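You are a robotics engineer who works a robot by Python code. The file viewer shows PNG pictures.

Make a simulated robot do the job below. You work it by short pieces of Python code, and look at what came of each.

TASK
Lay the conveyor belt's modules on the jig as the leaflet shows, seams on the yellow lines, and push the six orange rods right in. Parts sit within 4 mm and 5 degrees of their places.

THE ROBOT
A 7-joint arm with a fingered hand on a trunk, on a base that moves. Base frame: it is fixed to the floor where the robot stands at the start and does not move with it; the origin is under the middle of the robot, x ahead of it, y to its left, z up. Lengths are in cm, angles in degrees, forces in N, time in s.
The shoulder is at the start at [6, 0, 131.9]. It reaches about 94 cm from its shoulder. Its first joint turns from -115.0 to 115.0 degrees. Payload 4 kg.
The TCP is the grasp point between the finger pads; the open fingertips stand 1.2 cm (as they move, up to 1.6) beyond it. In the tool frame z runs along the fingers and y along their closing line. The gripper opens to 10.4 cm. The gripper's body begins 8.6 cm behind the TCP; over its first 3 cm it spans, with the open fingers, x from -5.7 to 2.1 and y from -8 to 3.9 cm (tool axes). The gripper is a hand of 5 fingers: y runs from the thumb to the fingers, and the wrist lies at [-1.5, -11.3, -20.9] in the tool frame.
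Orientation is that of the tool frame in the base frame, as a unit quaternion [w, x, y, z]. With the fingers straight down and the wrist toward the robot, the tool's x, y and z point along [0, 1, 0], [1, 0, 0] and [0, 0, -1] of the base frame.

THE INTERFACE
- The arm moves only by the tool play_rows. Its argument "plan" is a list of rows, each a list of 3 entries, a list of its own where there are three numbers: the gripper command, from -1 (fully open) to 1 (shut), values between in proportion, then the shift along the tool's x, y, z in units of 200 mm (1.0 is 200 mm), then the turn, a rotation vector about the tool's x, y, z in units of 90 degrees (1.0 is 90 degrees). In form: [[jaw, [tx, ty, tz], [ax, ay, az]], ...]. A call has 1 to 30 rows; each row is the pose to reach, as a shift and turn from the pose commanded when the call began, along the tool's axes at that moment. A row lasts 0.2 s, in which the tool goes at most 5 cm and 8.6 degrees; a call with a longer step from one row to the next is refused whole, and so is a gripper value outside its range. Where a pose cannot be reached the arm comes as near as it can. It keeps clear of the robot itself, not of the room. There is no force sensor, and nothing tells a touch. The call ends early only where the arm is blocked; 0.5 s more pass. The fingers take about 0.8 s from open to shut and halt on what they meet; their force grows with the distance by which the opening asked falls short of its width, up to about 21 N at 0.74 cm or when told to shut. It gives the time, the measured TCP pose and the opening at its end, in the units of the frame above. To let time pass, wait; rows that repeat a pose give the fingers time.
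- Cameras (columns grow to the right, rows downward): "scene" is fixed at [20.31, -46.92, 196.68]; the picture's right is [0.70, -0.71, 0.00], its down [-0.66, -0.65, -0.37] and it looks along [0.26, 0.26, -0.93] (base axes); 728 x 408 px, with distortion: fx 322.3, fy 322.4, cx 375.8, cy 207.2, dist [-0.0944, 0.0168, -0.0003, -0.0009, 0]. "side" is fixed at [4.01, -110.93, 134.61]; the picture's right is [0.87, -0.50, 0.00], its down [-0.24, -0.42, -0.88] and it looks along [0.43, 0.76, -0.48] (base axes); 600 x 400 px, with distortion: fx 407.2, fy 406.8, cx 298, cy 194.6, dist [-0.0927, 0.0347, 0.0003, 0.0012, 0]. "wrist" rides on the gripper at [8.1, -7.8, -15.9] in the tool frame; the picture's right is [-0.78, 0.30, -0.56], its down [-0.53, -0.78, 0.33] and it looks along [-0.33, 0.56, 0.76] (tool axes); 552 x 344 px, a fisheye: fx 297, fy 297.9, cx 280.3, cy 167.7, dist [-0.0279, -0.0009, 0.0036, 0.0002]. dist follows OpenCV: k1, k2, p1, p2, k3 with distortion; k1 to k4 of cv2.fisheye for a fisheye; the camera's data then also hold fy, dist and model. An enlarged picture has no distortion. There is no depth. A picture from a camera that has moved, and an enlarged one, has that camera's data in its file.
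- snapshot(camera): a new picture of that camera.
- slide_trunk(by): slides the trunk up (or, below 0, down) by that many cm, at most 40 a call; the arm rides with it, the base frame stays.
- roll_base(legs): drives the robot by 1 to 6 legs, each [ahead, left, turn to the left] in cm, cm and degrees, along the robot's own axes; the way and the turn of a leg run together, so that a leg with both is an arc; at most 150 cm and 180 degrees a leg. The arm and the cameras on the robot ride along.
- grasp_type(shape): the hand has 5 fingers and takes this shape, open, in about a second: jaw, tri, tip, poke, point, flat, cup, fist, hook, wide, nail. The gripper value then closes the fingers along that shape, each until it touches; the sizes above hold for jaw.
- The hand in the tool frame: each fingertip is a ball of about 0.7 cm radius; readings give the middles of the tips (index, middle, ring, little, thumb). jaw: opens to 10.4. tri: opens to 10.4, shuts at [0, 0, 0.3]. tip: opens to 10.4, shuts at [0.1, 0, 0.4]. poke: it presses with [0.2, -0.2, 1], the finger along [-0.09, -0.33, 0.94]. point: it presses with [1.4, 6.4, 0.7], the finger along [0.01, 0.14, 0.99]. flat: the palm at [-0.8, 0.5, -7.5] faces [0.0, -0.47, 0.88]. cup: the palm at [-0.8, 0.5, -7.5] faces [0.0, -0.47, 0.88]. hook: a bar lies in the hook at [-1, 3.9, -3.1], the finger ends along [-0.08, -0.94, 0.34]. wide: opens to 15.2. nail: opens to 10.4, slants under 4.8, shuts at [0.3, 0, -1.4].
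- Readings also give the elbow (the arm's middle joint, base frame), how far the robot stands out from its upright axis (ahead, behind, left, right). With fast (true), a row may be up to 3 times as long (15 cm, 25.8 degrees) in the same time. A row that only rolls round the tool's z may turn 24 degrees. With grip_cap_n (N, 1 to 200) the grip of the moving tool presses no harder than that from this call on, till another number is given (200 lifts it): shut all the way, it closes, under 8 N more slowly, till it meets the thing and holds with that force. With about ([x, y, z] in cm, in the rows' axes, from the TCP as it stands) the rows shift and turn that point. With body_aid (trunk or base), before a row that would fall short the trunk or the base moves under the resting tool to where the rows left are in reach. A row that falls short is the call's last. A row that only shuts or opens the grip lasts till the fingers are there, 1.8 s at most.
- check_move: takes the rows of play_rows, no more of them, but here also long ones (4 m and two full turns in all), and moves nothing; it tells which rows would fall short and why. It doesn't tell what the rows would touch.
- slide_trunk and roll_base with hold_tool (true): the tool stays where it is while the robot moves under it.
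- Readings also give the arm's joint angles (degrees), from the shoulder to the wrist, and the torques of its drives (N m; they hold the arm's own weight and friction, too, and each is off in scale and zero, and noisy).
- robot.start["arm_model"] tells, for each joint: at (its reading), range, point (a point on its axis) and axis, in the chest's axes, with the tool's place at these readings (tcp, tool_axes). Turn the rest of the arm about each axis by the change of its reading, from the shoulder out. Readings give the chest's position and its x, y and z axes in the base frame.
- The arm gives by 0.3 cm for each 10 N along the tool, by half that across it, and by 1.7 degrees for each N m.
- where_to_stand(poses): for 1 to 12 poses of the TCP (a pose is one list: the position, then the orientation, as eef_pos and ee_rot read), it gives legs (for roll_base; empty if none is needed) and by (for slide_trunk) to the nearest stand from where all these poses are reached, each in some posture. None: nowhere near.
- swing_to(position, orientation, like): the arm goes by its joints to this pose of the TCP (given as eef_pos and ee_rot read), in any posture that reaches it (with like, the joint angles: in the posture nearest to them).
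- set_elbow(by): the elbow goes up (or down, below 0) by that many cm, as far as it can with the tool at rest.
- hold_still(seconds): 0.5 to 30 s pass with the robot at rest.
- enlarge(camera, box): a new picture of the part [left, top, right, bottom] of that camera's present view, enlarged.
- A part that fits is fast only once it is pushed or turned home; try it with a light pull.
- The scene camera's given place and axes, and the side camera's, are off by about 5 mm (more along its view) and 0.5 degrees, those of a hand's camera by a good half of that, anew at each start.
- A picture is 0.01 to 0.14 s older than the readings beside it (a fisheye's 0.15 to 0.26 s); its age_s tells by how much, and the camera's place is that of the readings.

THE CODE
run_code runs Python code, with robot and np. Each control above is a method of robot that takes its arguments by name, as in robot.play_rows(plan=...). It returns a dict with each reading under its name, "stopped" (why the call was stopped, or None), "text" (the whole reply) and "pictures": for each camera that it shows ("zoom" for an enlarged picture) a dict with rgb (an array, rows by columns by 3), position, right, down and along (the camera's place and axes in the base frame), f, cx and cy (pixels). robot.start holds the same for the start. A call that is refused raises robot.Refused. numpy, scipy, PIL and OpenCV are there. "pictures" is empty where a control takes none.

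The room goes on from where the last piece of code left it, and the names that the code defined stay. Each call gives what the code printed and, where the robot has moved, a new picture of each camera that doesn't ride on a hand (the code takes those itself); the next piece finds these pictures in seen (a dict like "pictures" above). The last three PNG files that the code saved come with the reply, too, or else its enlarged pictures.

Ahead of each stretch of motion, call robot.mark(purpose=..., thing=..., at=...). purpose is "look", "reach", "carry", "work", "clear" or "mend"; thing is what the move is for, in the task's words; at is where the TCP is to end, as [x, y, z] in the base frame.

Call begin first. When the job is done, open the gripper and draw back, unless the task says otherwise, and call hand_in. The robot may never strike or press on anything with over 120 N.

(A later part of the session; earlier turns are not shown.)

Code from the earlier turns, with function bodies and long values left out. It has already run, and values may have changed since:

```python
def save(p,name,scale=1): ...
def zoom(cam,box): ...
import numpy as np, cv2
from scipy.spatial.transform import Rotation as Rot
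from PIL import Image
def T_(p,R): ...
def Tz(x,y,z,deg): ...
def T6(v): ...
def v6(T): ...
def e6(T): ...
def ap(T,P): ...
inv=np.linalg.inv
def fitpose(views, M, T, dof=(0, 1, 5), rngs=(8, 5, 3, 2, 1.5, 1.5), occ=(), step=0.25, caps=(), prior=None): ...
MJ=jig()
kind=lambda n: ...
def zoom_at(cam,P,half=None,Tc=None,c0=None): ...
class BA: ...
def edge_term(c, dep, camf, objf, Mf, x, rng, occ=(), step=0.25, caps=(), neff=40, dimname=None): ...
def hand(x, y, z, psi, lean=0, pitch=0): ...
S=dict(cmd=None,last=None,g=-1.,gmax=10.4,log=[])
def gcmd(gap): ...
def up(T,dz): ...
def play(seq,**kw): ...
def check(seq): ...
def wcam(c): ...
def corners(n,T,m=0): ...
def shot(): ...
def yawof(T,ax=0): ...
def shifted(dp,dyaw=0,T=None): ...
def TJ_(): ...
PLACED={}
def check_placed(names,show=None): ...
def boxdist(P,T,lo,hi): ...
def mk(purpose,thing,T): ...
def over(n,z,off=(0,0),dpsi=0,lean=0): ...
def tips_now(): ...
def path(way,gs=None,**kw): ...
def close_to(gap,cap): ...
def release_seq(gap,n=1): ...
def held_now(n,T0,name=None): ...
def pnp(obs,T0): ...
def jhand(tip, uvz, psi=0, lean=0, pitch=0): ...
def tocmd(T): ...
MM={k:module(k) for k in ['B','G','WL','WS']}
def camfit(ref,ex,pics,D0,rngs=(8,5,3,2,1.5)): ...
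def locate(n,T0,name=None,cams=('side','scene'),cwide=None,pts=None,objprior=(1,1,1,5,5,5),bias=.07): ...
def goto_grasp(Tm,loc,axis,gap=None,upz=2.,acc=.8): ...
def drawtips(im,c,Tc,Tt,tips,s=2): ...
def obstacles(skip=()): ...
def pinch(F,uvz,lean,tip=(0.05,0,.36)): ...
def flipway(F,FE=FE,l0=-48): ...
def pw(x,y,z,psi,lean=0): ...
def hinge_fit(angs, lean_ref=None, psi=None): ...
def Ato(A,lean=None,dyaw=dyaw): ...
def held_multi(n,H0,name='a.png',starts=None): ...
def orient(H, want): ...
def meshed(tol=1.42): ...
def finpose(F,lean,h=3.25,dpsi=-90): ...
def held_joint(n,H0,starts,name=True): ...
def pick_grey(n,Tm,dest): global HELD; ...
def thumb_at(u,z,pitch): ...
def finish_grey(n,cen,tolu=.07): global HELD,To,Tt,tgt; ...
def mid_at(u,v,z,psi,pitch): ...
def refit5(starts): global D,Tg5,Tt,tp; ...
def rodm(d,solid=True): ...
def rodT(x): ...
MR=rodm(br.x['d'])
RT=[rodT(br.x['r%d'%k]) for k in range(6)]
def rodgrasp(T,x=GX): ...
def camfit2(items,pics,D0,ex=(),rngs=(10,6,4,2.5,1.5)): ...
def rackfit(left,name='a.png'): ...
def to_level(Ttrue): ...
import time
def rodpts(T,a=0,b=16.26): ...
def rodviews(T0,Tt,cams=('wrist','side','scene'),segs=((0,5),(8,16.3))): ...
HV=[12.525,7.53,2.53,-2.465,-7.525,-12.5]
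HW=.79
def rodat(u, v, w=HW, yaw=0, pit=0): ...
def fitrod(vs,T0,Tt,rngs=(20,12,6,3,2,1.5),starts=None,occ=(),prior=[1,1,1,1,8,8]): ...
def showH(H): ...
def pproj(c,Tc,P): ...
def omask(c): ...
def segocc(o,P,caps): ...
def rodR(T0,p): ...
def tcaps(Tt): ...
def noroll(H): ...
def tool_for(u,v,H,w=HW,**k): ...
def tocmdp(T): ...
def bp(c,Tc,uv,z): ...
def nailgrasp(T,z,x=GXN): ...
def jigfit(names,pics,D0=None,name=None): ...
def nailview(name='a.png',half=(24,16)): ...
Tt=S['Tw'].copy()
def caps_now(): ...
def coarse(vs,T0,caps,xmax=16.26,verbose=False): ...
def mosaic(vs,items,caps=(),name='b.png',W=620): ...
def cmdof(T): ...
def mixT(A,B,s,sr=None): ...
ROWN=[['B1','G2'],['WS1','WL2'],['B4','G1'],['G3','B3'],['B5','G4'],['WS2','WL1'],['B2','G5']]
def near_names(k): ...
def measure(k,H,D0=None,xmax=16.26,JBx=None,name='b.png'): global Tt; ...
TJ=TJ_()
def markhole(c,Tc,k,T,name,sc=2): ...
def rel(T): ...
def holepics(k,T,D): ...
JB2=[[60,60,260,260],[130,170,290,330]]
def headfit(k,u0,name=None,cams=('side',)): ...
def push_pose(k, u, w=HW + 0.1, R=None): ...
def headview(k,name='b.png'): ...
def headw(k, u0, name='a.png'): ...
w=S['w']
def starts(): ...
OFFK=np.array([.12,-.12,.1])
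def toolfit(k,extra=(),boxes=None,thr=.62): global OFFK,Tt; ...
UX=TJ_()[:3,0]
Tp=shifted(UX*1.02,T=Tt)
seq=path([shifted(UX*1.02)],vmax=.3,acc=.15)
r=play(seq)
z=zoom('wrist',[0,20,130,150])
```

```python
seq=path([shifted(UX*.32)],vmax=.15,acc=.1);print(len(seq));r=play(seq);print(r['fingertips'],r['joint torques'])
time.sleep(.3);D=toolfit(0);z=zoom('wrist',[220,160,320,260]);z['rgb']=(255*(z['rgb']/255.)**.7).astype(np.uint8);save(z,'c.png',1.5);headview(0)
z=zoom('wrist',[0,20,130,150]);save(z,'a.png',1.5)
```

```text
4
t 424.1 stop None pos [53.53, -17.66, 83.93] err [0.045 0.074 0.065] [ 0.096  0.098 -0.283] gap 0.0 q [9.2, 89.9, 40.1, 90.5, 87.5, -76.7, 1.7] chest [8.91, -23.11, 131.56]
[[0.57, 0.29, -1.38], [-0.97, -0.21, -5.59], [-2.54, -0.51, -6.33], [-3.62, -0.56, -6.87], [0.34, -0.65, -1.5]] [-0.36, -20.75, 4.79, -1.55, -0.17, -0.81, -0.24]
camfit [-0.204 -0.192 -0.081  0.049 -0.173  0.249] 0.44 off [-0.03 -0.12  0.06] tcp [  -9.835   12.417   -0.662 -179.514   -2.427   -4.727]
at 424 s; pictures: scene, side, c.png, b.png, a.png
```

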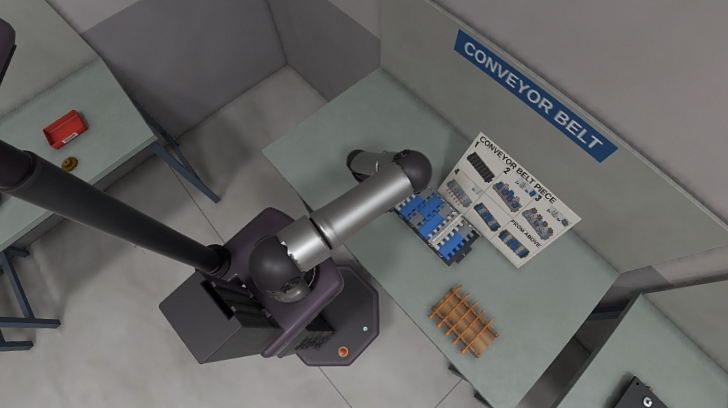

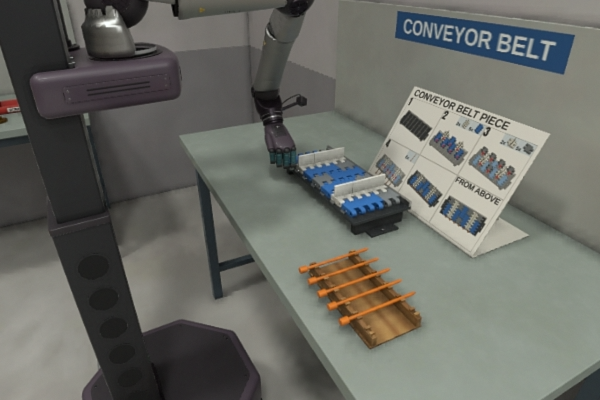

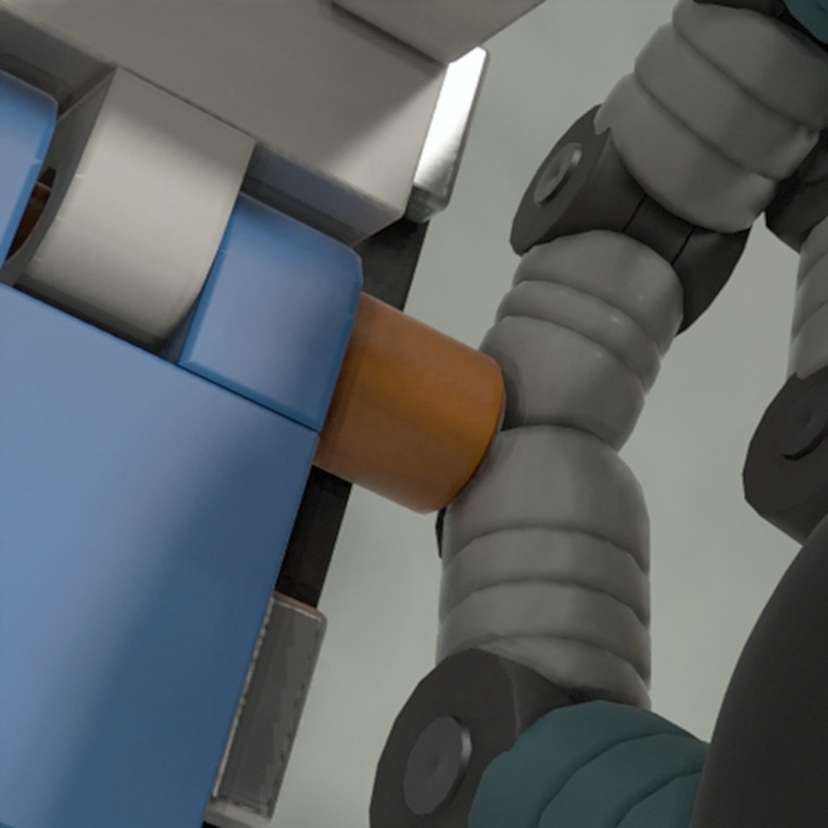

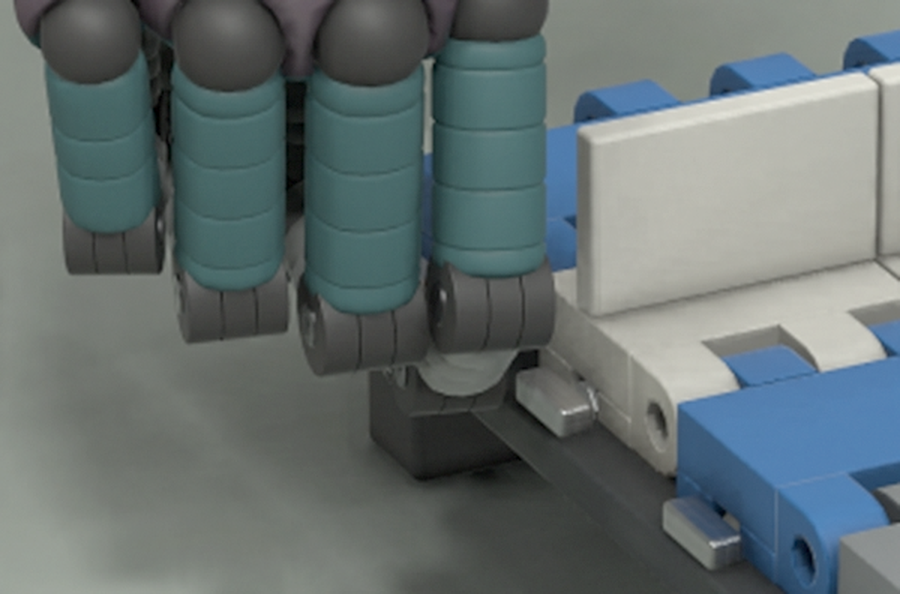

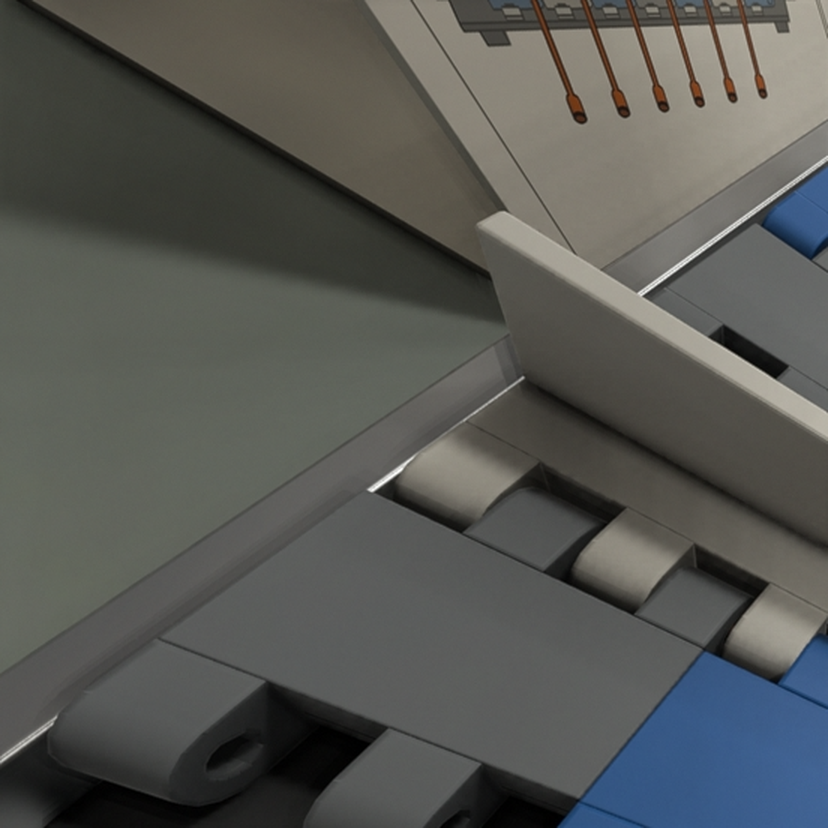

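```python
def refit_rows(k,extra=(),boxes=None,fixed=None):
    # hand camera's place and the u shift of the near modules, together
    global Tt,OFFK
    w=shot();pics=[zoom('wrist',b) for b in (boxes or JB2+[[0,40,150,190]])];TJ=TJ_()
    names=[n for r_ in ROWN[max(0,k-1):k+3] for n in r_];cp=caps_now();Tc=wcam(pics[0]);Cw=T_(S['Tw'][:3,3],np.eye(3));Dw=lambda x:Cw@T6(x['d'])@inv(Cw)
    b=BA();b.add('d',v6(inv(Cw)@starts()[0]@Cw),[.3,.3,.3,.15,.15,.15],mu=np.zeros(6))
    for n in names:b.add(n,np.zeros(3),[.15,.04,.3],mu=np.zeros(3))
    camf=lambda x:Dw(x)@Tc;of=lambda x,n:TJ@PLACED[n]@Tz(x[n][0],x[n][1],0,x[n][2])
    for rw in(12,9,6,4,2.5,1.5):
        cpw=[(ap(Dw(b.x),p),ap(Dw(b.x),q),r) for p,q,r in cp];al={n:(MM[kind(n)],of(b.x,n)) for n in names};tt=[]
        for cw in pics:
            for n in names:tt.append(edge_term(cw,['d',n],camf,lambda x,n=n:of(x,n),lambda x,s,n=n:MM[kind(n)],b.x,rw,[al[m] for m in names if m!=n]+list(extra),.25,cpw,neff=40))
            tt.append(edge_term(cw,['d'],camf,lambda x:TJ,lambda x,s:MJ,b.x,rw,list(al.values())+list(extra),.2,cpw,neff=60))
        tt=[t for t in tt if len(t[1](b.x))>3];b.solve(tt,3)
    r=np.concatenate([t[1](b.x) for t in tt]);inl=float((np.abs(r)<.8).mean());D=Dw(b.x);Tt=D@S['Tw']
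    print('inl %.2f'%inl,'off',(Tt[:3,3]-S['cmd'][:3,3]).round(2),'tcp',e6(inv(TJ)@Tt),{n:b.x[n].round(2).tolist() for n in names})
    return D,{n:inv(TJ)@of(b.x,n) for n in names},pics
D,new,pics=refit_rows(0)
mosaic([(c,D@wcam(c)) for c in pics],[(MM[kind(n)],TJ@T) for n,T in new.items()][:4]+[(MJ,TJ)],tcaps(Tt),'b.png')
```

```text
inl 0.62 off [ 0.17 -0.12  0.05] tcp [  -9.637   12.428   -0.676 -179.657   -2.432   -4.995] {'B1': [0.17, -0.01, -0.16], 'G2': [0.24, -0.05, -1.06], 'WS1': [0.18, -0.01, -0.63], 'WL2': [0.15, -0.03, -1.07], 'B4': [0.04, -0.02, -0.33], 'G1': [0.06, -0.01, -0.61]}
at 424 s; pictures: b.png
```

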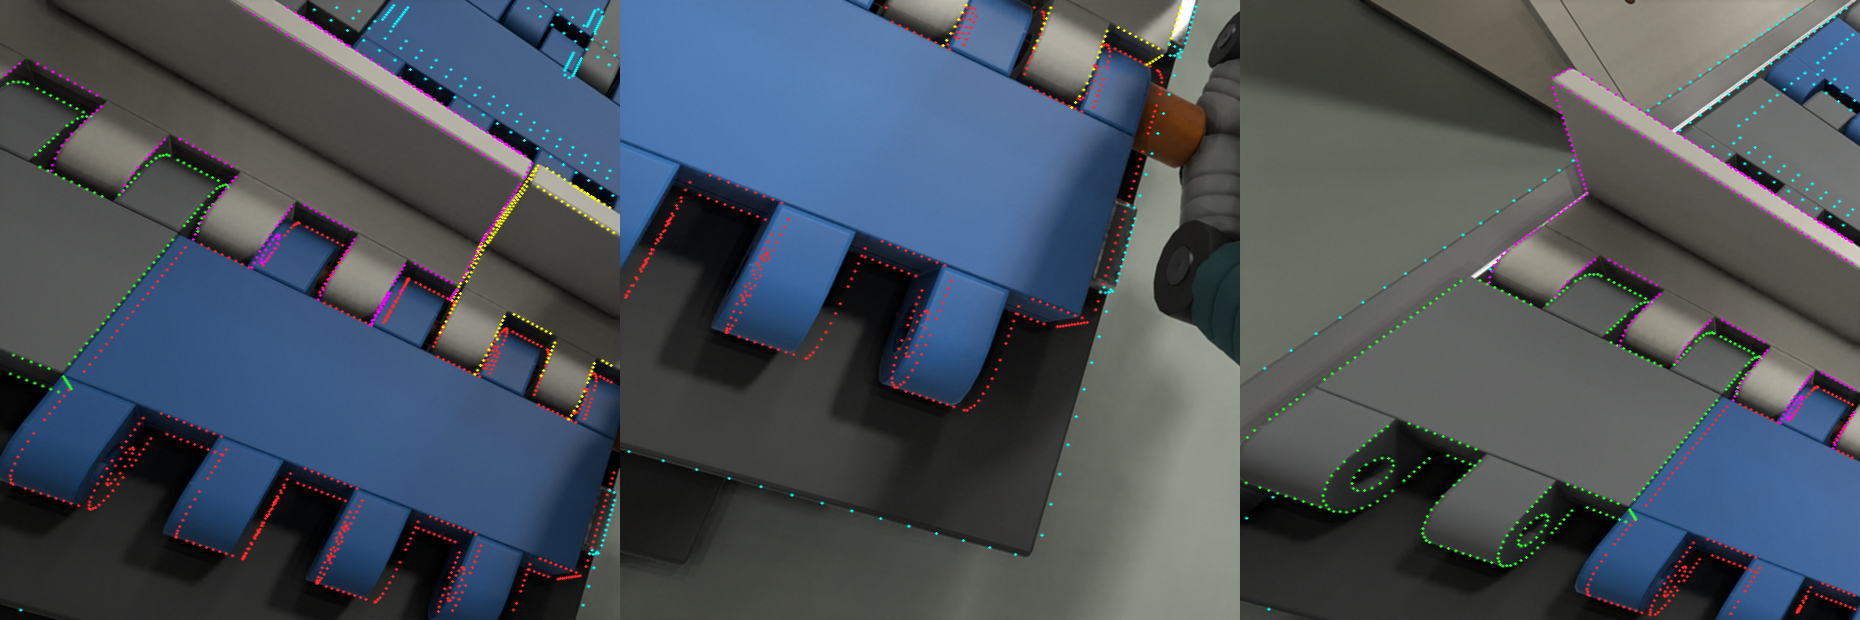

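```python
def gapfit(k,D,name='a.png',u0=None):
    TJ=TJ_();n=ROWN[k][0];w=S['w'];cp=tcaps(Tt)
    T0=rodat(7.4,HV[k]);c=zoom_at('wrist',rodpts(T0,-.3,4.5),Tc=D@wcam(w),c0=w);c2=zoom_at('wrist',corners(n,TJ@PLACED[n]),Tc=D@wcam(w),c0=w);vs=[(c,D@wcam(c)),(c2,D@wcam(c2))]
    oc=[(MM[kind(m)],TJ@PLACED[m]) for m in ROWN[k+1]+ROWN[k][1:]+(ROWN[k-1] if k else [])];best=None
    for du in np.arange(0,.5,.08):
        T,i=fitpose(vs,MM[kind(n)],TJ@PLACED[n]@Tz(du,0,0,0),dof=(0,1,5),rngs=(5,3,2,1.5),caps=cp,occ=oc,step=.1)
        if best is None or i['sc']>best[1]['sc']:best=(T,i)
    Tm=best[0];L=4.95 if kind(n) in('B','WL') else 2.45;s=-2.5;face=ap(inv(TJ)@Tm,[-L,s,0]);print(n,e6(inv(TJ)@Tm),best[1],'face',face.round(2));best=None
    for du in np.arange(-.5,.15,.1):
      for dv in(0,.07,-.07):
        T,i=fitpose(vs[:1],MR,rodat(face[0]+du-1.508+16.26,face[1]+dv,HW-.05),dof=(0,1),rngs=(5,3,2,1.5),caps=[(a,b,r_-.1) for a,b,r_ in cp],occ=oc+[(MM[kind(n)],Tm)],step=.05,prior=[1,.15,.15,1,1,1])
        if best is None or i['sc']>best[1]['sc']:best=(T,i)
    T,i=best;p=(inv(TJ)@T)[:3,3];print('head',p.round(2),i,'gap %.2f'%(face[0]-p[0]-1.508))
    if name:mosaic(vs,[(MR,T),(MM[kind(n)],Tm)],cp,name,W=800)
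    return face[0]-p[0]-1.508
g=gapfit(0,D)
```

```text
B1 [-2.252 15.012  0.     0.     0.    -0.116] {'n': 927, 'inl': 0.79, 'rms': 0.34, 'sc': 605.3121848071644} face [-7.21 12.52  0.  ]
head [-8.61 12.62  0.74] {'n': 75, 'inl': 0.47, 'rms': 0.23, 'sc': 31.38025816944937} gap -0.10
at 424 s; pictures: a.png
```

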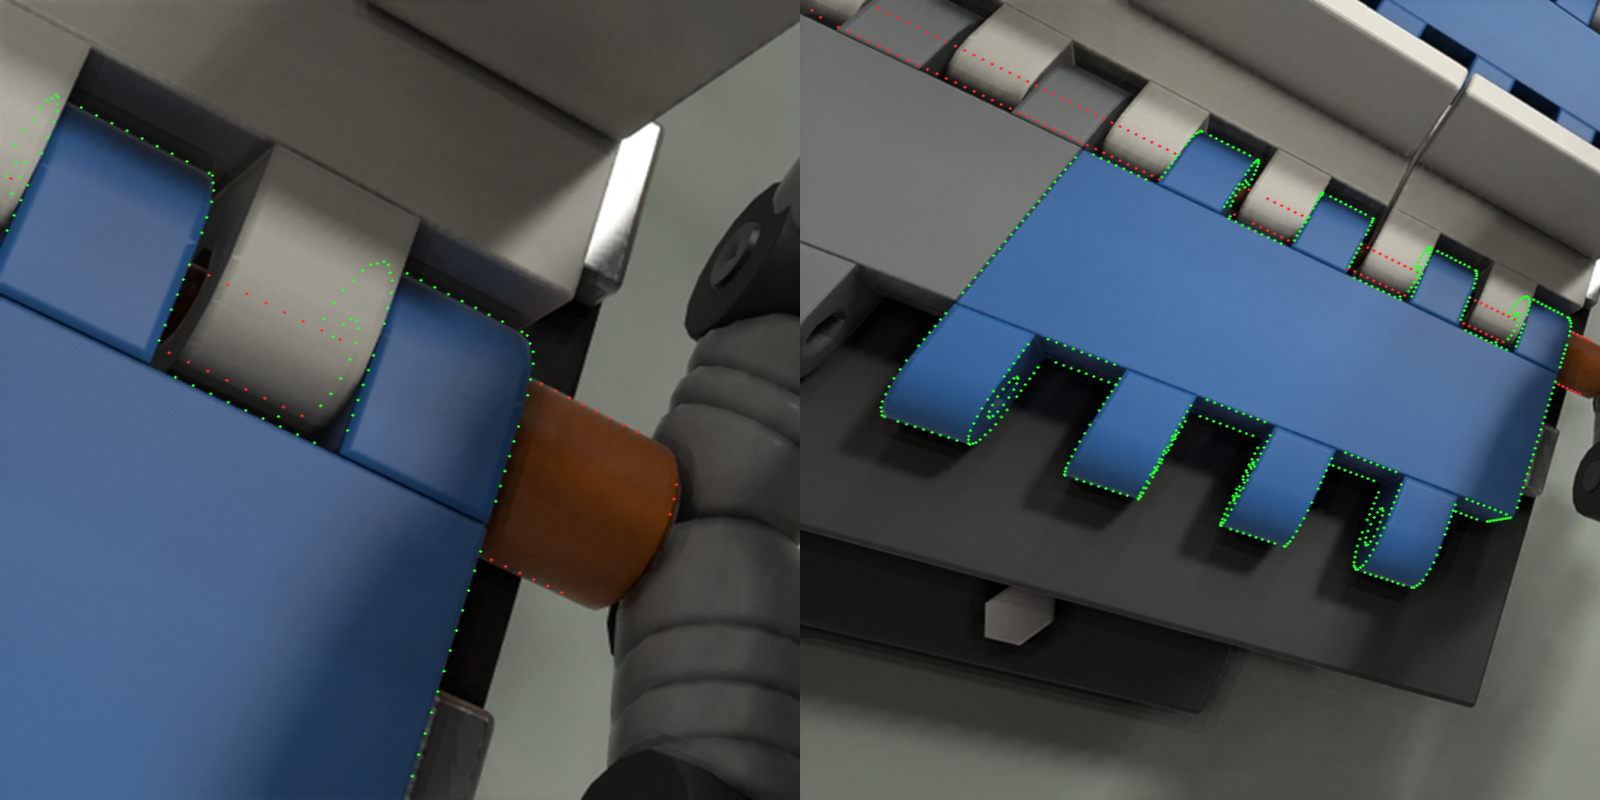

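```python
for n,T in new.items():
    if n in('G2','WS1','WL2'):PLACED[n]=T@Tz(-.03,0,0,0)
PLACED['B1']=Tz(-2.27,15.01,0,-.1)
seq=path([shifted(UX*.24)],vmax=.12,acc=.1);print(len(seq));r=play(seq);print(r['fingertips'],r['joint torques'])
time.sleep(.3);D=toolfit(0);z=zoom('wrist',[220,160,320,260]);z['rgb']=(255*(z['rgb']/255.)**.7).astype(np.uint8);save(z,'c.png',1.5);headview(0)
```

```text
4
t 425.1 stop None pos [53.73, -17.68, 83.99] err [0.005 0.068 0.125] [ 0.096  0.098 -0.283] gap 0.0 q [9.1, 90.0, 40.2, 90.1, 87.6, -76.8, 1.4] chest [8.86, -23.05, 131.56]
[[0.38, 0.41, -1.29], [-0.89, -0.2, -5.89], [-2.47, -0.45, -6.48], [-3.66, -0.58, -7.11], [0.24, -0.64, -1.57]] [-0.63, -21.52, 5.11, -2.63, -0.89, -0.63, -0.17]
camfit [-0.073 -0.23  -0.064  0.047  0.06  -0.293] 0.7 off [ 0.02 -0.1   0.05] tcp [  -9.545   12.442   -0.674 -179.573   -2.285   -5.109]
at 425 s; pictures: scene, side, c.png, b.png
```

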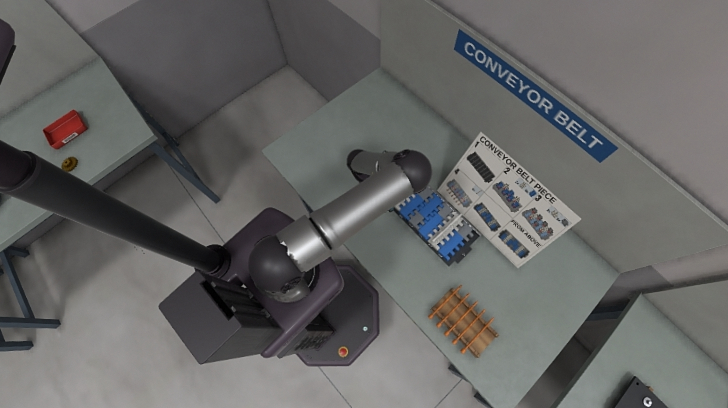

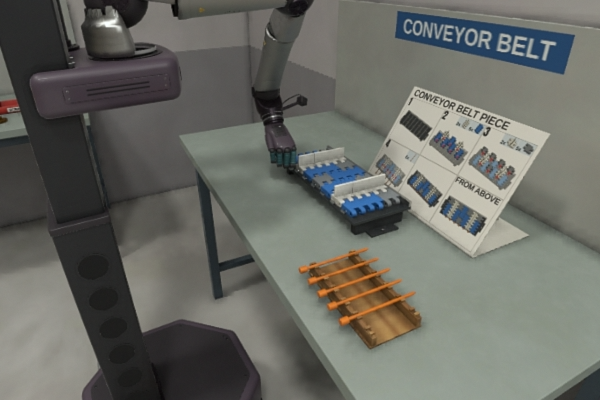

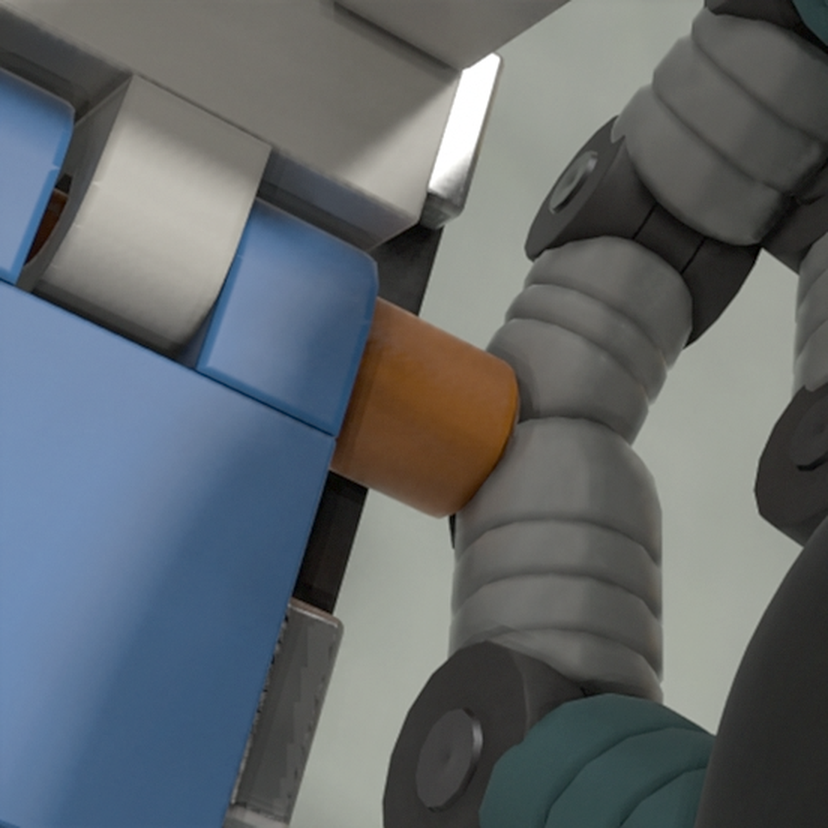

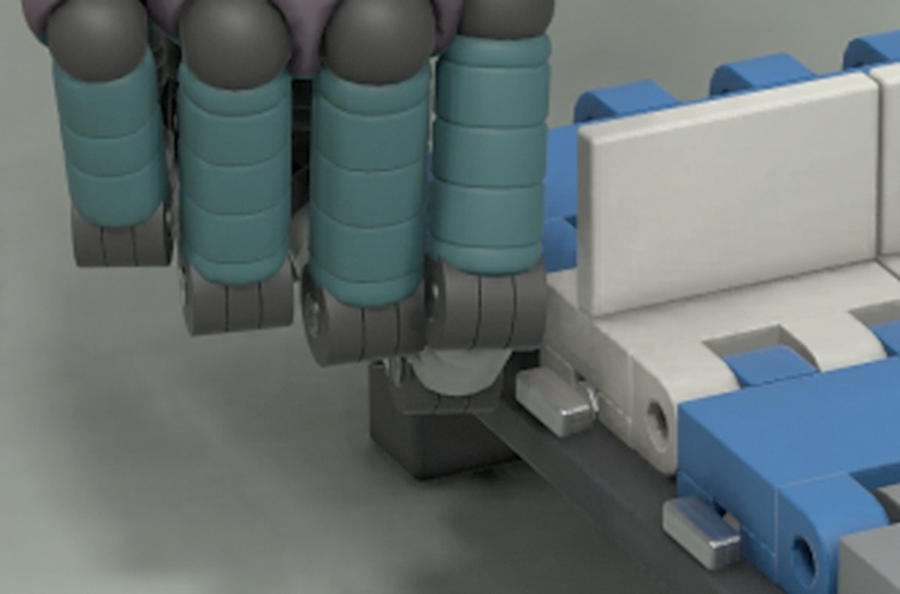

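```python
Rn=(TJ_()@hand(0,0,0,-92.2))[:3,:3]
def npose(u,v,w,R=Rn,tip=np.array([.3,-.03,-1.43])): return T_(ap(TJ_(),[u,v,w])-R@tip,R)
Tt[:3,3]+=UX*.12   # unloaded place for this command
A=rel(npose(-9.8,12.56,1.15));B=rel(npose(-8.47,12.56,1.3));mk('work','orange rod',npose(-8.47,12.56,1.3))
go=gcmd(2.2)
seq=[(S['g'],mixT(S['cmd'],A,.6)),(go,A),(go,mixT(A,B,.15)),(go,mixT(A,B,.5)),(go,mixT(A,B,.85)),(go,B)]
r=play(seq);print(r['fingertips'])
time.sleep(.3);D=toolfit(0);z=zoom('wrist',[220,160,320,260]);z['rgb']=(255*(z['rgb']/255.)**.7).astype(np.uint8);save(z,'c.png',1.5);headview(0)
print(ap(inv(TJ_())@Tt,np.array(r['fingertips'])[[0,4]]))
```

```text
t 426.7 stop None pos [54.44, -17.73, 84.54] err [ 0.056 -0.044  0.131] [-0.121  0.207 -0.314] gap 2.19 q [8.9, 89.4, 40.5, 88.7, 88.7, -77.6, -4.0] chest [8.99, -23.07, 131.62]
[[0.26, 1.84, -1.37], [-0.89, -0.43, -4.74], [-2.54, -0.71, -5.57], [-3.75, -0.78, -6.21], [0.24, -1.88, -1.53]]
camfit [-0.252 -0.17   0.062  0.141  0.182 -0.254] 0.74 off [-0.01 -0.15  0.09] tcp [ -8.918  12.493  -0.088 179.777   0.272  -2.262]
[[-8.724 10.649  1.288]
 [-8.597 14.368  1.433]]
at 427 s; pictures: scene, side, c.png, b.png
```

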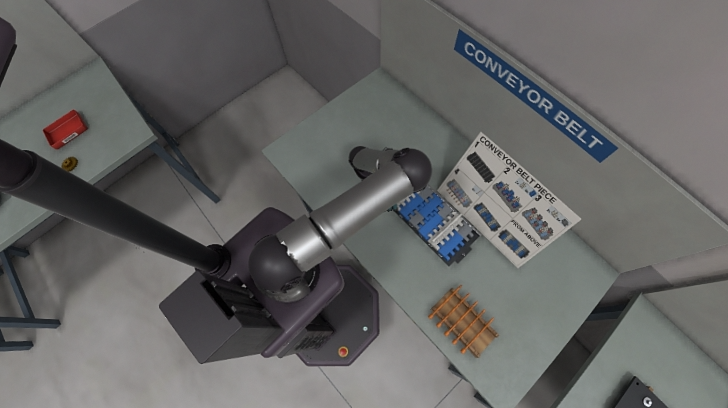

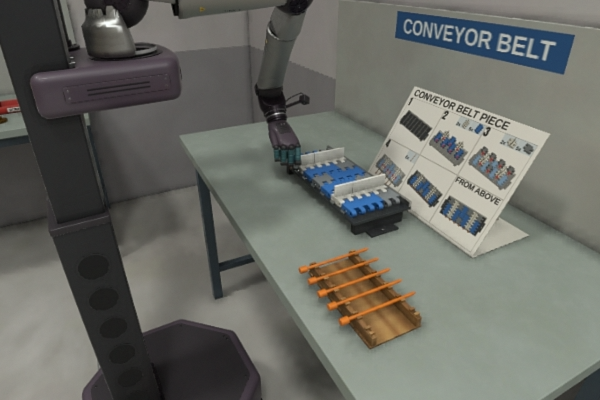

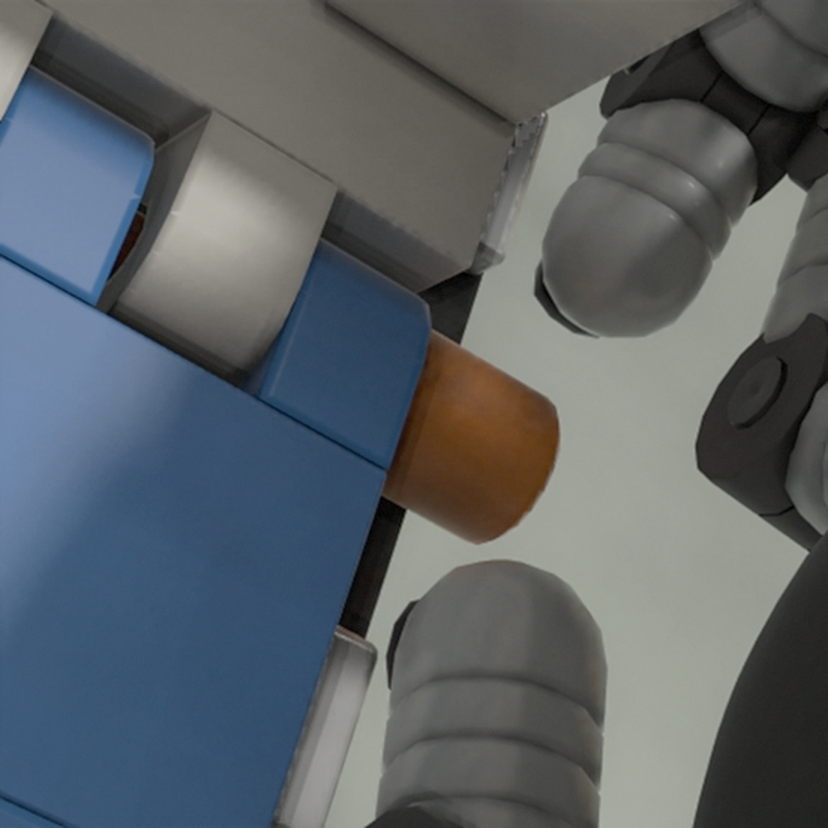

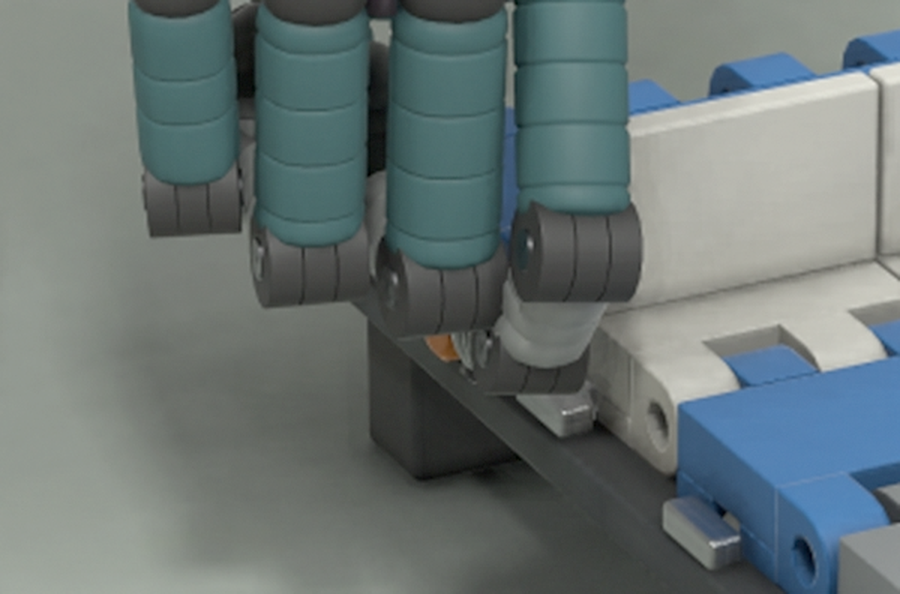

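```python
T1=shifted(UX*.27+[0,.04,-.1]);r=play([(S['g'],T1)])
r=play([(1.0,T1)],grip_cap_n=4);print(r['fingertips'])
time.sleep(.3);w=shot();za=zoom('wrist',[220,160,320,260])
seq=path([shifted(-UX*.42)],vmax=.15,acc=.1);r=play(seq);print(r['fingertips'],r['joint torques'])
time.sleep(.3);w=shot();zb=zoom('wrist',[220,160,320,260]);headview(0)
Image.fromarray((255*(np.hstack([za['rgb'],zb['rgb']])/255.)**.7).astype(np.uint8)).resize((1656,828),Image.LANCZOS).save('c.png')
```

```text
t 427.4 stop None pos [54.7, -17.69, 84.35] err [ 0.047 -0.028  0.041] [-0.127  0.093 -0.314] gap 2.19 q [8.8, 89.5, 40.5, 88.1, 88.8, -77.6, -4.5] chest [8.98, -23.07, 131.62]
t 429.0 stop None pos [54.7, -17.72, 84.3] err [ 0.047 -0.058 -0.009] [-0.127  0.093 -0.314] gap 0.72 q [8.8, 89.5, 40.4, 88.1, 88.7, -77.6, -4.5] chest [8.97, -23.08, 131.62]
[[0.34, 1.03, -1.29], [-0.87, -0.43, -5.26], [-2.52, -0.71, -6.1], [-3.5, -0.75, -6.76], [0.28, -1.34, -1.48]]
t 430.4 stop None pos [54.21, -17.84, 84.4] err [-0.024 -0.202  0.091] [-0.127  0.093 -0.314] gap 0.75 q [8.7, 89.5, 40.4, 88.7, 88.6, -77.5, -3.8] chest [8.99, -23.1, 131.62]
[[0.34, 1.03, -1.29], [-0.76, -0.39, -5.41], [-2.55, -0.6, -6.21], [-3.5, -0.75, -6.76], [0.28, -1.34, -1.48]] [-0.79, -19.88, 5.3, -0.12, 0.38, -0.52, -0.22]
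at 430 s; pictures: scene, side, b.png, c.png
```

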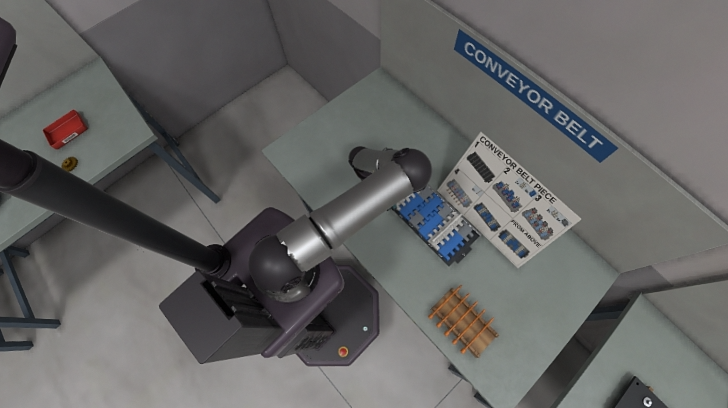

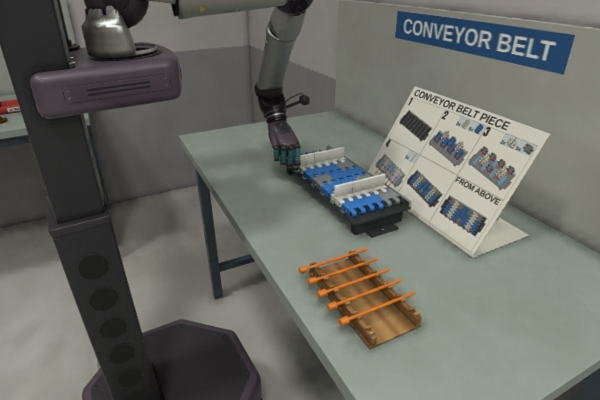

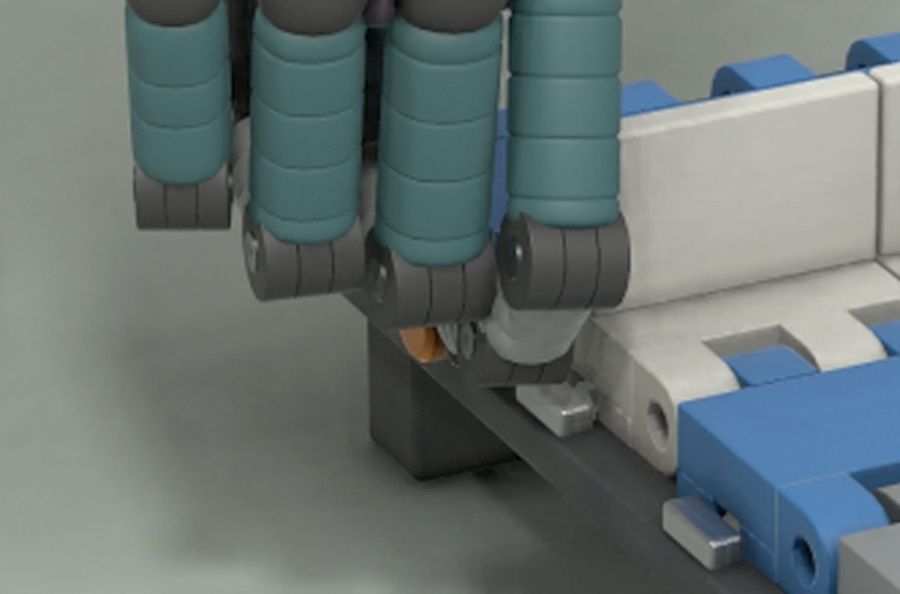

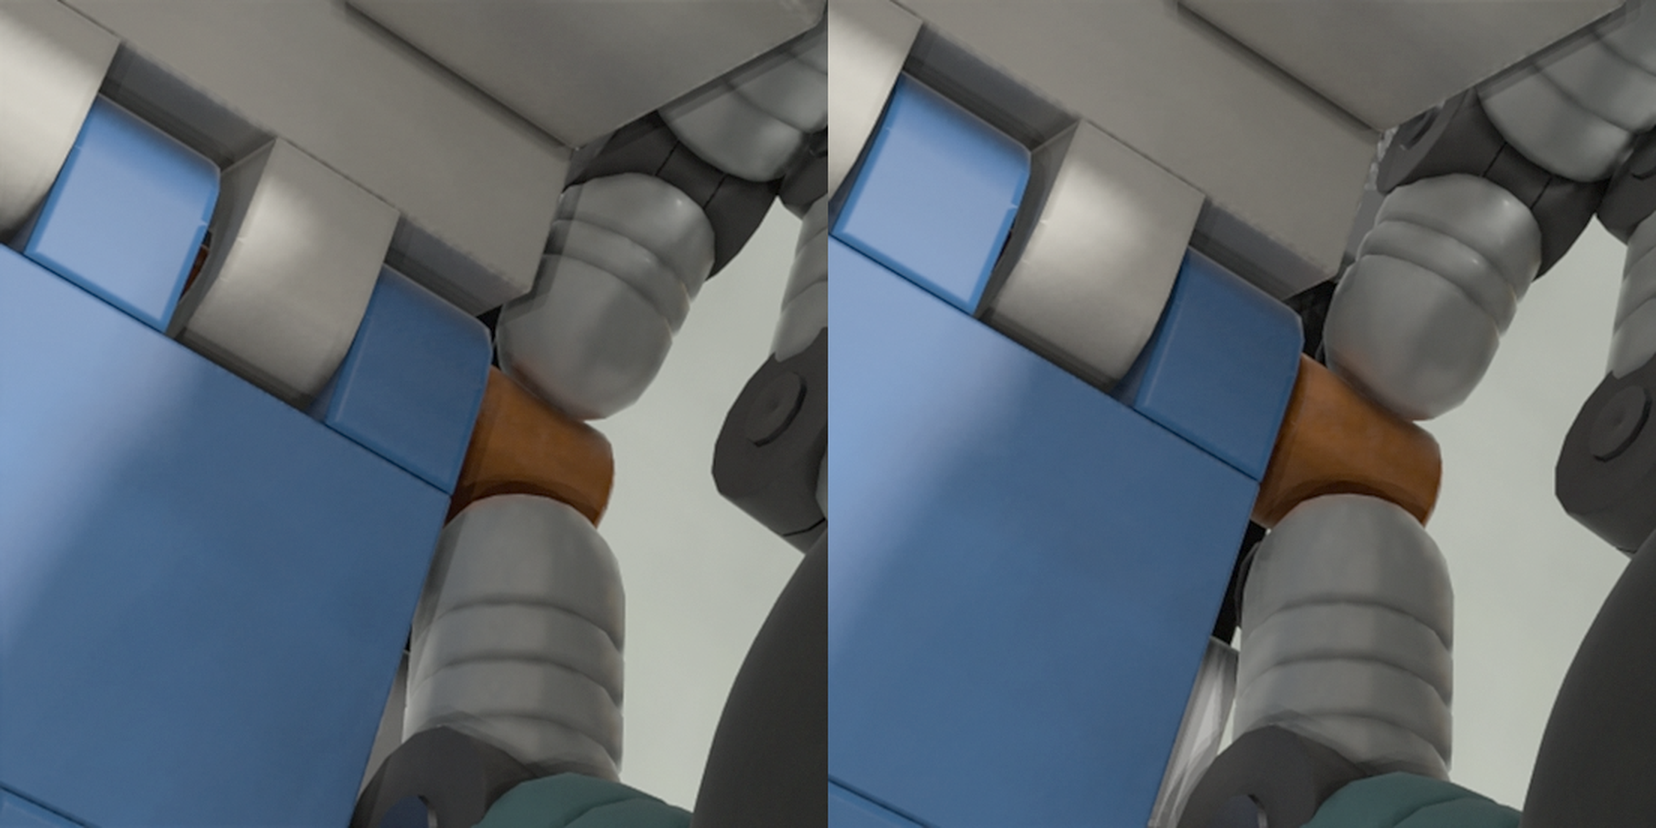

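```python
seq=path([shifted(UX*.42)],vmax=.15,acc=.1);r=play(seq);print(r['fingertips'],r['joint torques'])
time.sleep(.3);w=shot();zb=zoom('wrist',[220,160,320,260]);headview(0)
Image.fromarray((255*(np.hstack([za['rgb'],zb['rgb']])/255.)**.7).astype(np.uint8)).resize((1656,828),Image.LANCZOS).save('c.png')
```

```text
t 431.7 stop None pos [54.8, -17.67, 84.39] err [ 0.147 -0.008  0.081] [-0.127  0.093 -0.314] gap 0.74 q [8.7, 89.5, 40.4, 88.0, 88.8, -77.6, -4.5] chest [8.96, -23.1, 131.62]
[[0.34, 1.03, -1.29], [-0.76, -0.39, -5.41], [-2.55, -0.6, -6.21], [-3.5, -0.75, -6.76], [0.16, -1.27, -1.49]] [-1.35, -19.3, 5.32, -1.22, -0.05, -0.2, -0.29]
at 432 s; pictures: scene, side, b.png, c.png
```

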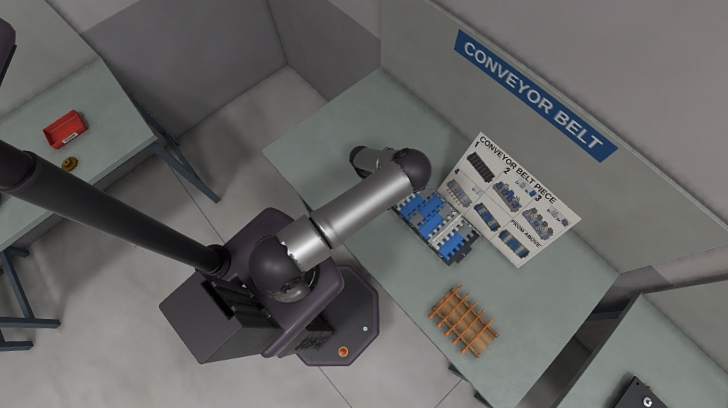

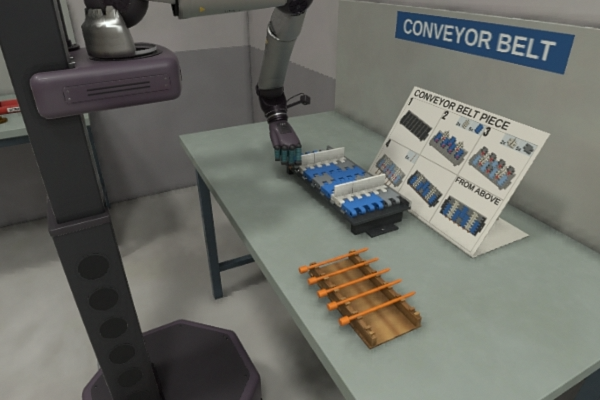

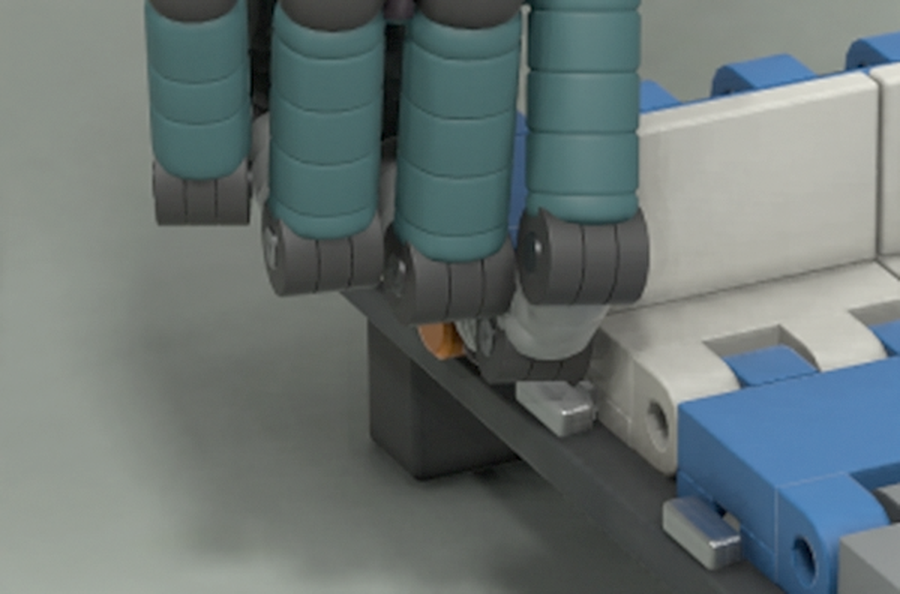

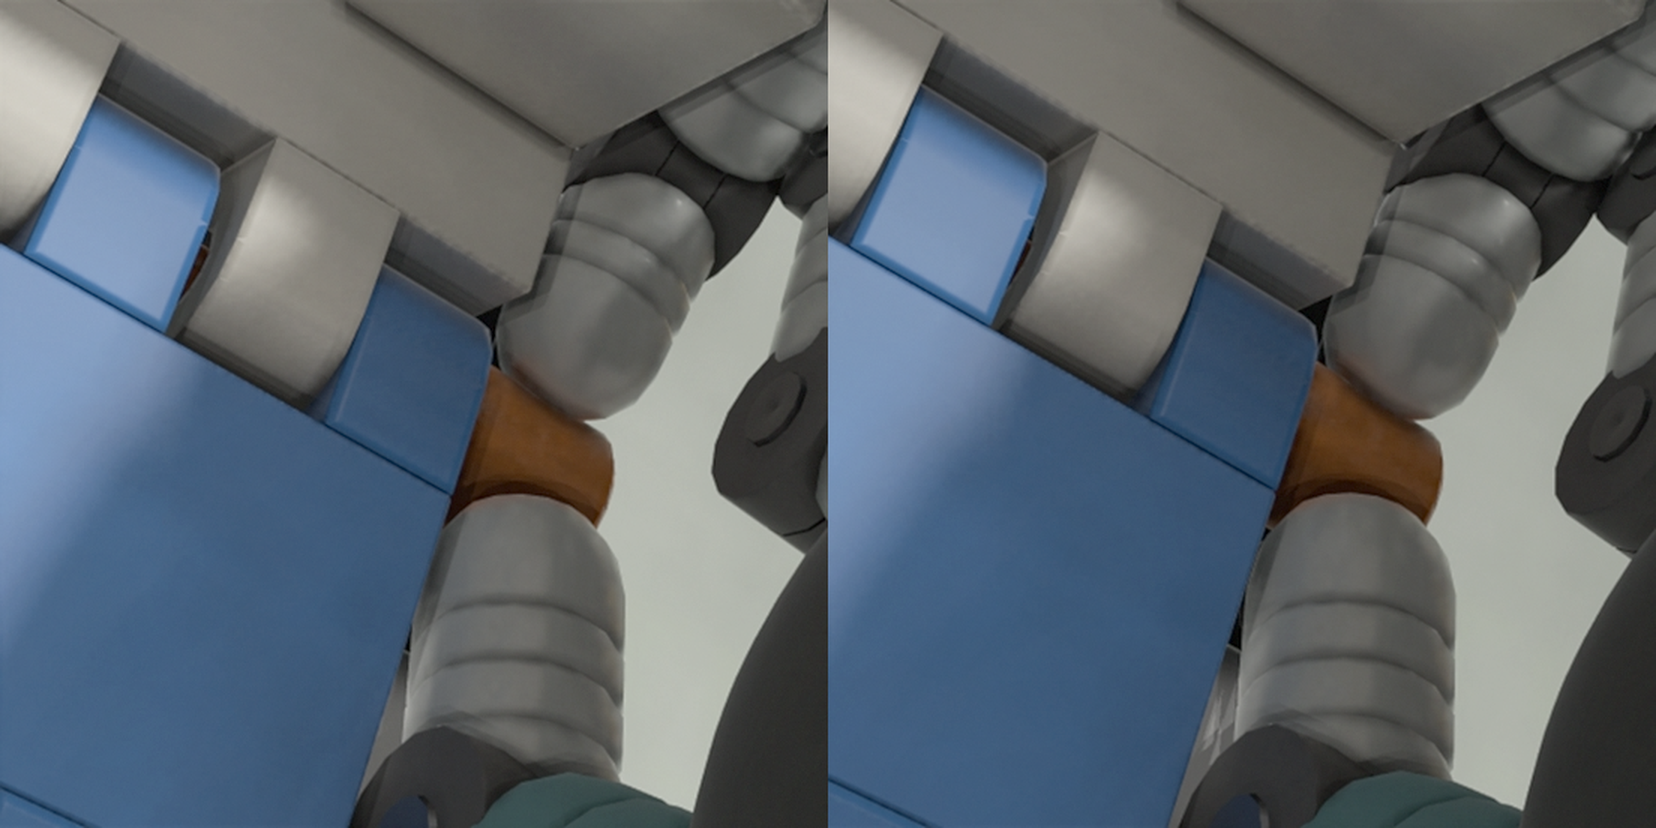

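```python
PLACED['B1']=Tz(-2.31,15.01,0,-.1)
PLACED['R0']=inv(TJ_())@rodat(-7.27-1.51+16.26,HV[0]+.03,HW-.04)
def Rx(a): return T_([0,0,0],Rot.from_euler('x',a,degrees=True).as_matrix())
def mkH(grip,yaw,pit,x=6.3):
    d=np.array([np.cos(np.radians(yaw)),np.sin(np.radians(yaw)),np.sin(np.radians(pit))]);d/=np.linalg.norm(d)
    Hh=np.eye(4);Hh[:3,0]=d;Hh[:3,3]=np.array(grip)-d*x;return noroll(Hh)
HG=mkH([.36,-.15,-1.17],-3.5,1.5);ROLL=20
def rackgrasp(k): return Tz(*RT[k][:3,3],yawof(RT[k]))@Rx(ROLL)@inv(HG)
def tool_for(u,v,H,w=HW,roll=None,**k): return rodat(u,v,w,**k)@Rx(ROLL if roll is None else roll)@inv(H)
def nailcaps(gap):
    th=np.array([.25,-.77-gap/2,-1.5]);ix=np.array([.35,.68+gap/2,-1.42]);ip=th+[0,-2.15,0];dp=ix+[.15,1.8,-.5];pp=np.array([.9,ix[1]*.6+3.6,-4.])
    C=[(th,ip,.85),(ip,np.array([.3,-4.9,-4.5]),.85),(np.array([.3,-4.9,-4.5]),np.array([.6,-1.9,-10.5]),1.5),(ix,dp,.75),(dp,pp,.8),(pp,np.array([1.2,1.6,-8.4]),.9)]
    for m in np.array([[-.9,2.2,-8.4],[-2.9,2,-8.5],[-4.6,1.3,-9.]]):
        k=m+[.2,.6,4.5];C+=[(k+[0,-2.4,.2],k,.85),(k,m,.9)]
    return C
def nailballs(gap): return np.vstack([np.c_[a+(b-a)*np.linspace(0,1,7)[:,None],np.full(7,r)] for a,b,r in nailcaps(gap)])
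def rodclear(T,gap,rods):
    B=nailballs(gap);P=ap(T,B[:,:3]);out=[]
    for Tr in rods:
        q=ap(inv(Tr),P);rr=np.hypot(q[:,1],q[:,2]);d=9
        for a,b,r_ in((0,1.51,.63),(1.5,16.26,.29)):
            dx=np.maximum(np.maximum(a-q[:,0],q[:,0]-b),0);d=np.minimum(d,np.hypot(dx,np.maximum(rr-r_,0))-B[:,3])
        out.append((round(float(d.min()),2),int(d.argmin())//7))
    return out
def obsclear(T,gap,top=5,skip=()):
    B=nailballs(gap);P=ap(T,B[:,:3]);return sorted([(round(float((boxdist(P,To,lo,hi)-B[:,3]).min()),2),n) for n,To,lo,hi in obstacles(skip)])[:top]
Tg=rackgrasp(4);print(e6(Tg),rodclear(Tg,1.9,[RT[4],RT[3]]),rodclear(Tg,.2,[RT[3]]),(ap(Tg,nailballs(1.9)[:,:3])[:,2]-nailballs(1.9)[:,3]).min())
try:
  for k in range(1,6):
    Te_=tool_for(.3,HV[k],HG);print(k,e6(inv(TJ_())@Te_),obsclear(Te_,2.3,4),rodclear(Te_,2.3,[rodat(7.4,HV[k-1])]))
except Exception as e: print('err',e)
Th=up(Tg,2.4);OFFR=np.array([.35,-.12,.15])
Cb=shifted(-UX*3+[0,0,.3]);Ch=Th.copy();Ch[:3,3]-=OFFR
Cm=mixT(Cb,Ch,.35);Cm[:3,3]+=[-1.5,0,1.2]
seq=path([Cb,Cm,Ch,up(Ch,-2.4)],vmax=4.4,acc=1.2,blend=3);print(len(seq));check(seq)
print(robot.start['arm_model'] if False else [j['range'] for j in robot.start['arm_model']['joints']] if 'joints' in robot.start['arm_model'] else list(robot.start['arm_model'].keys()))
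```

```text
[  40.38   -72.064   81.735 -159.947   -0.21    -7.152] [(0.47, 0), (0.55, 0)] [(0.74, 0)] 81.56392927486134
1 [  -9.998    7.813   -0.362 -159.947   -0.21    -3.802] [(0.68, 'deck'), (0.92, 'WS1fin'), (1.07, 'B4'), (1.15, 'G3')] [(0.85, 0)]
2 [  -9.998    2.813   -0.362 -159.947   -0.21    -3.802] [(0.68, 'deck'), (1.03, 'B5'), (1.15, 'G3'), (1.27, 'B4')] [(0.85, 0)]
3 [  -9.998   -2.182   -0.362 -159.947   -0.21    -3.802] [(0.68, 'deck'), (1.04, 'B5'), (1.13, 'WS2'), (1.36, 'G3')] [(0.85, 0)]
4 [  -9.998   -7.242   -0.362 -159.947   -0.21    -3.802] [(0.68, 'deck'), (1.07, 'B2'), (1.13, 'WS2'), (1.24, 'B5')] [(0.89, 0)]
5 [  -9.998  -12.217   -0.362 -159.947   -0.21    -3.802] [(0.68, 'deck'), (0.84, 'WS2fin'), (1.07, 'B2'), (1.34, 'WS2')] [(0.83, 0)]
18
18 rows: every row is in reach
fingertips at the last pose, as now bent (base frame): [[40.4, -73.4, 82.6], [39.2, -73.3, 86.9], [37.5, -73.2, 87.7], [36.4, -73.1, 88.2], [40.4, -71.3, 83.5]]
['at', 'range', 'point', 'axis', 'slides', 'tcp', 'tool_axes']
at 432 s; pictures: scene, side
```

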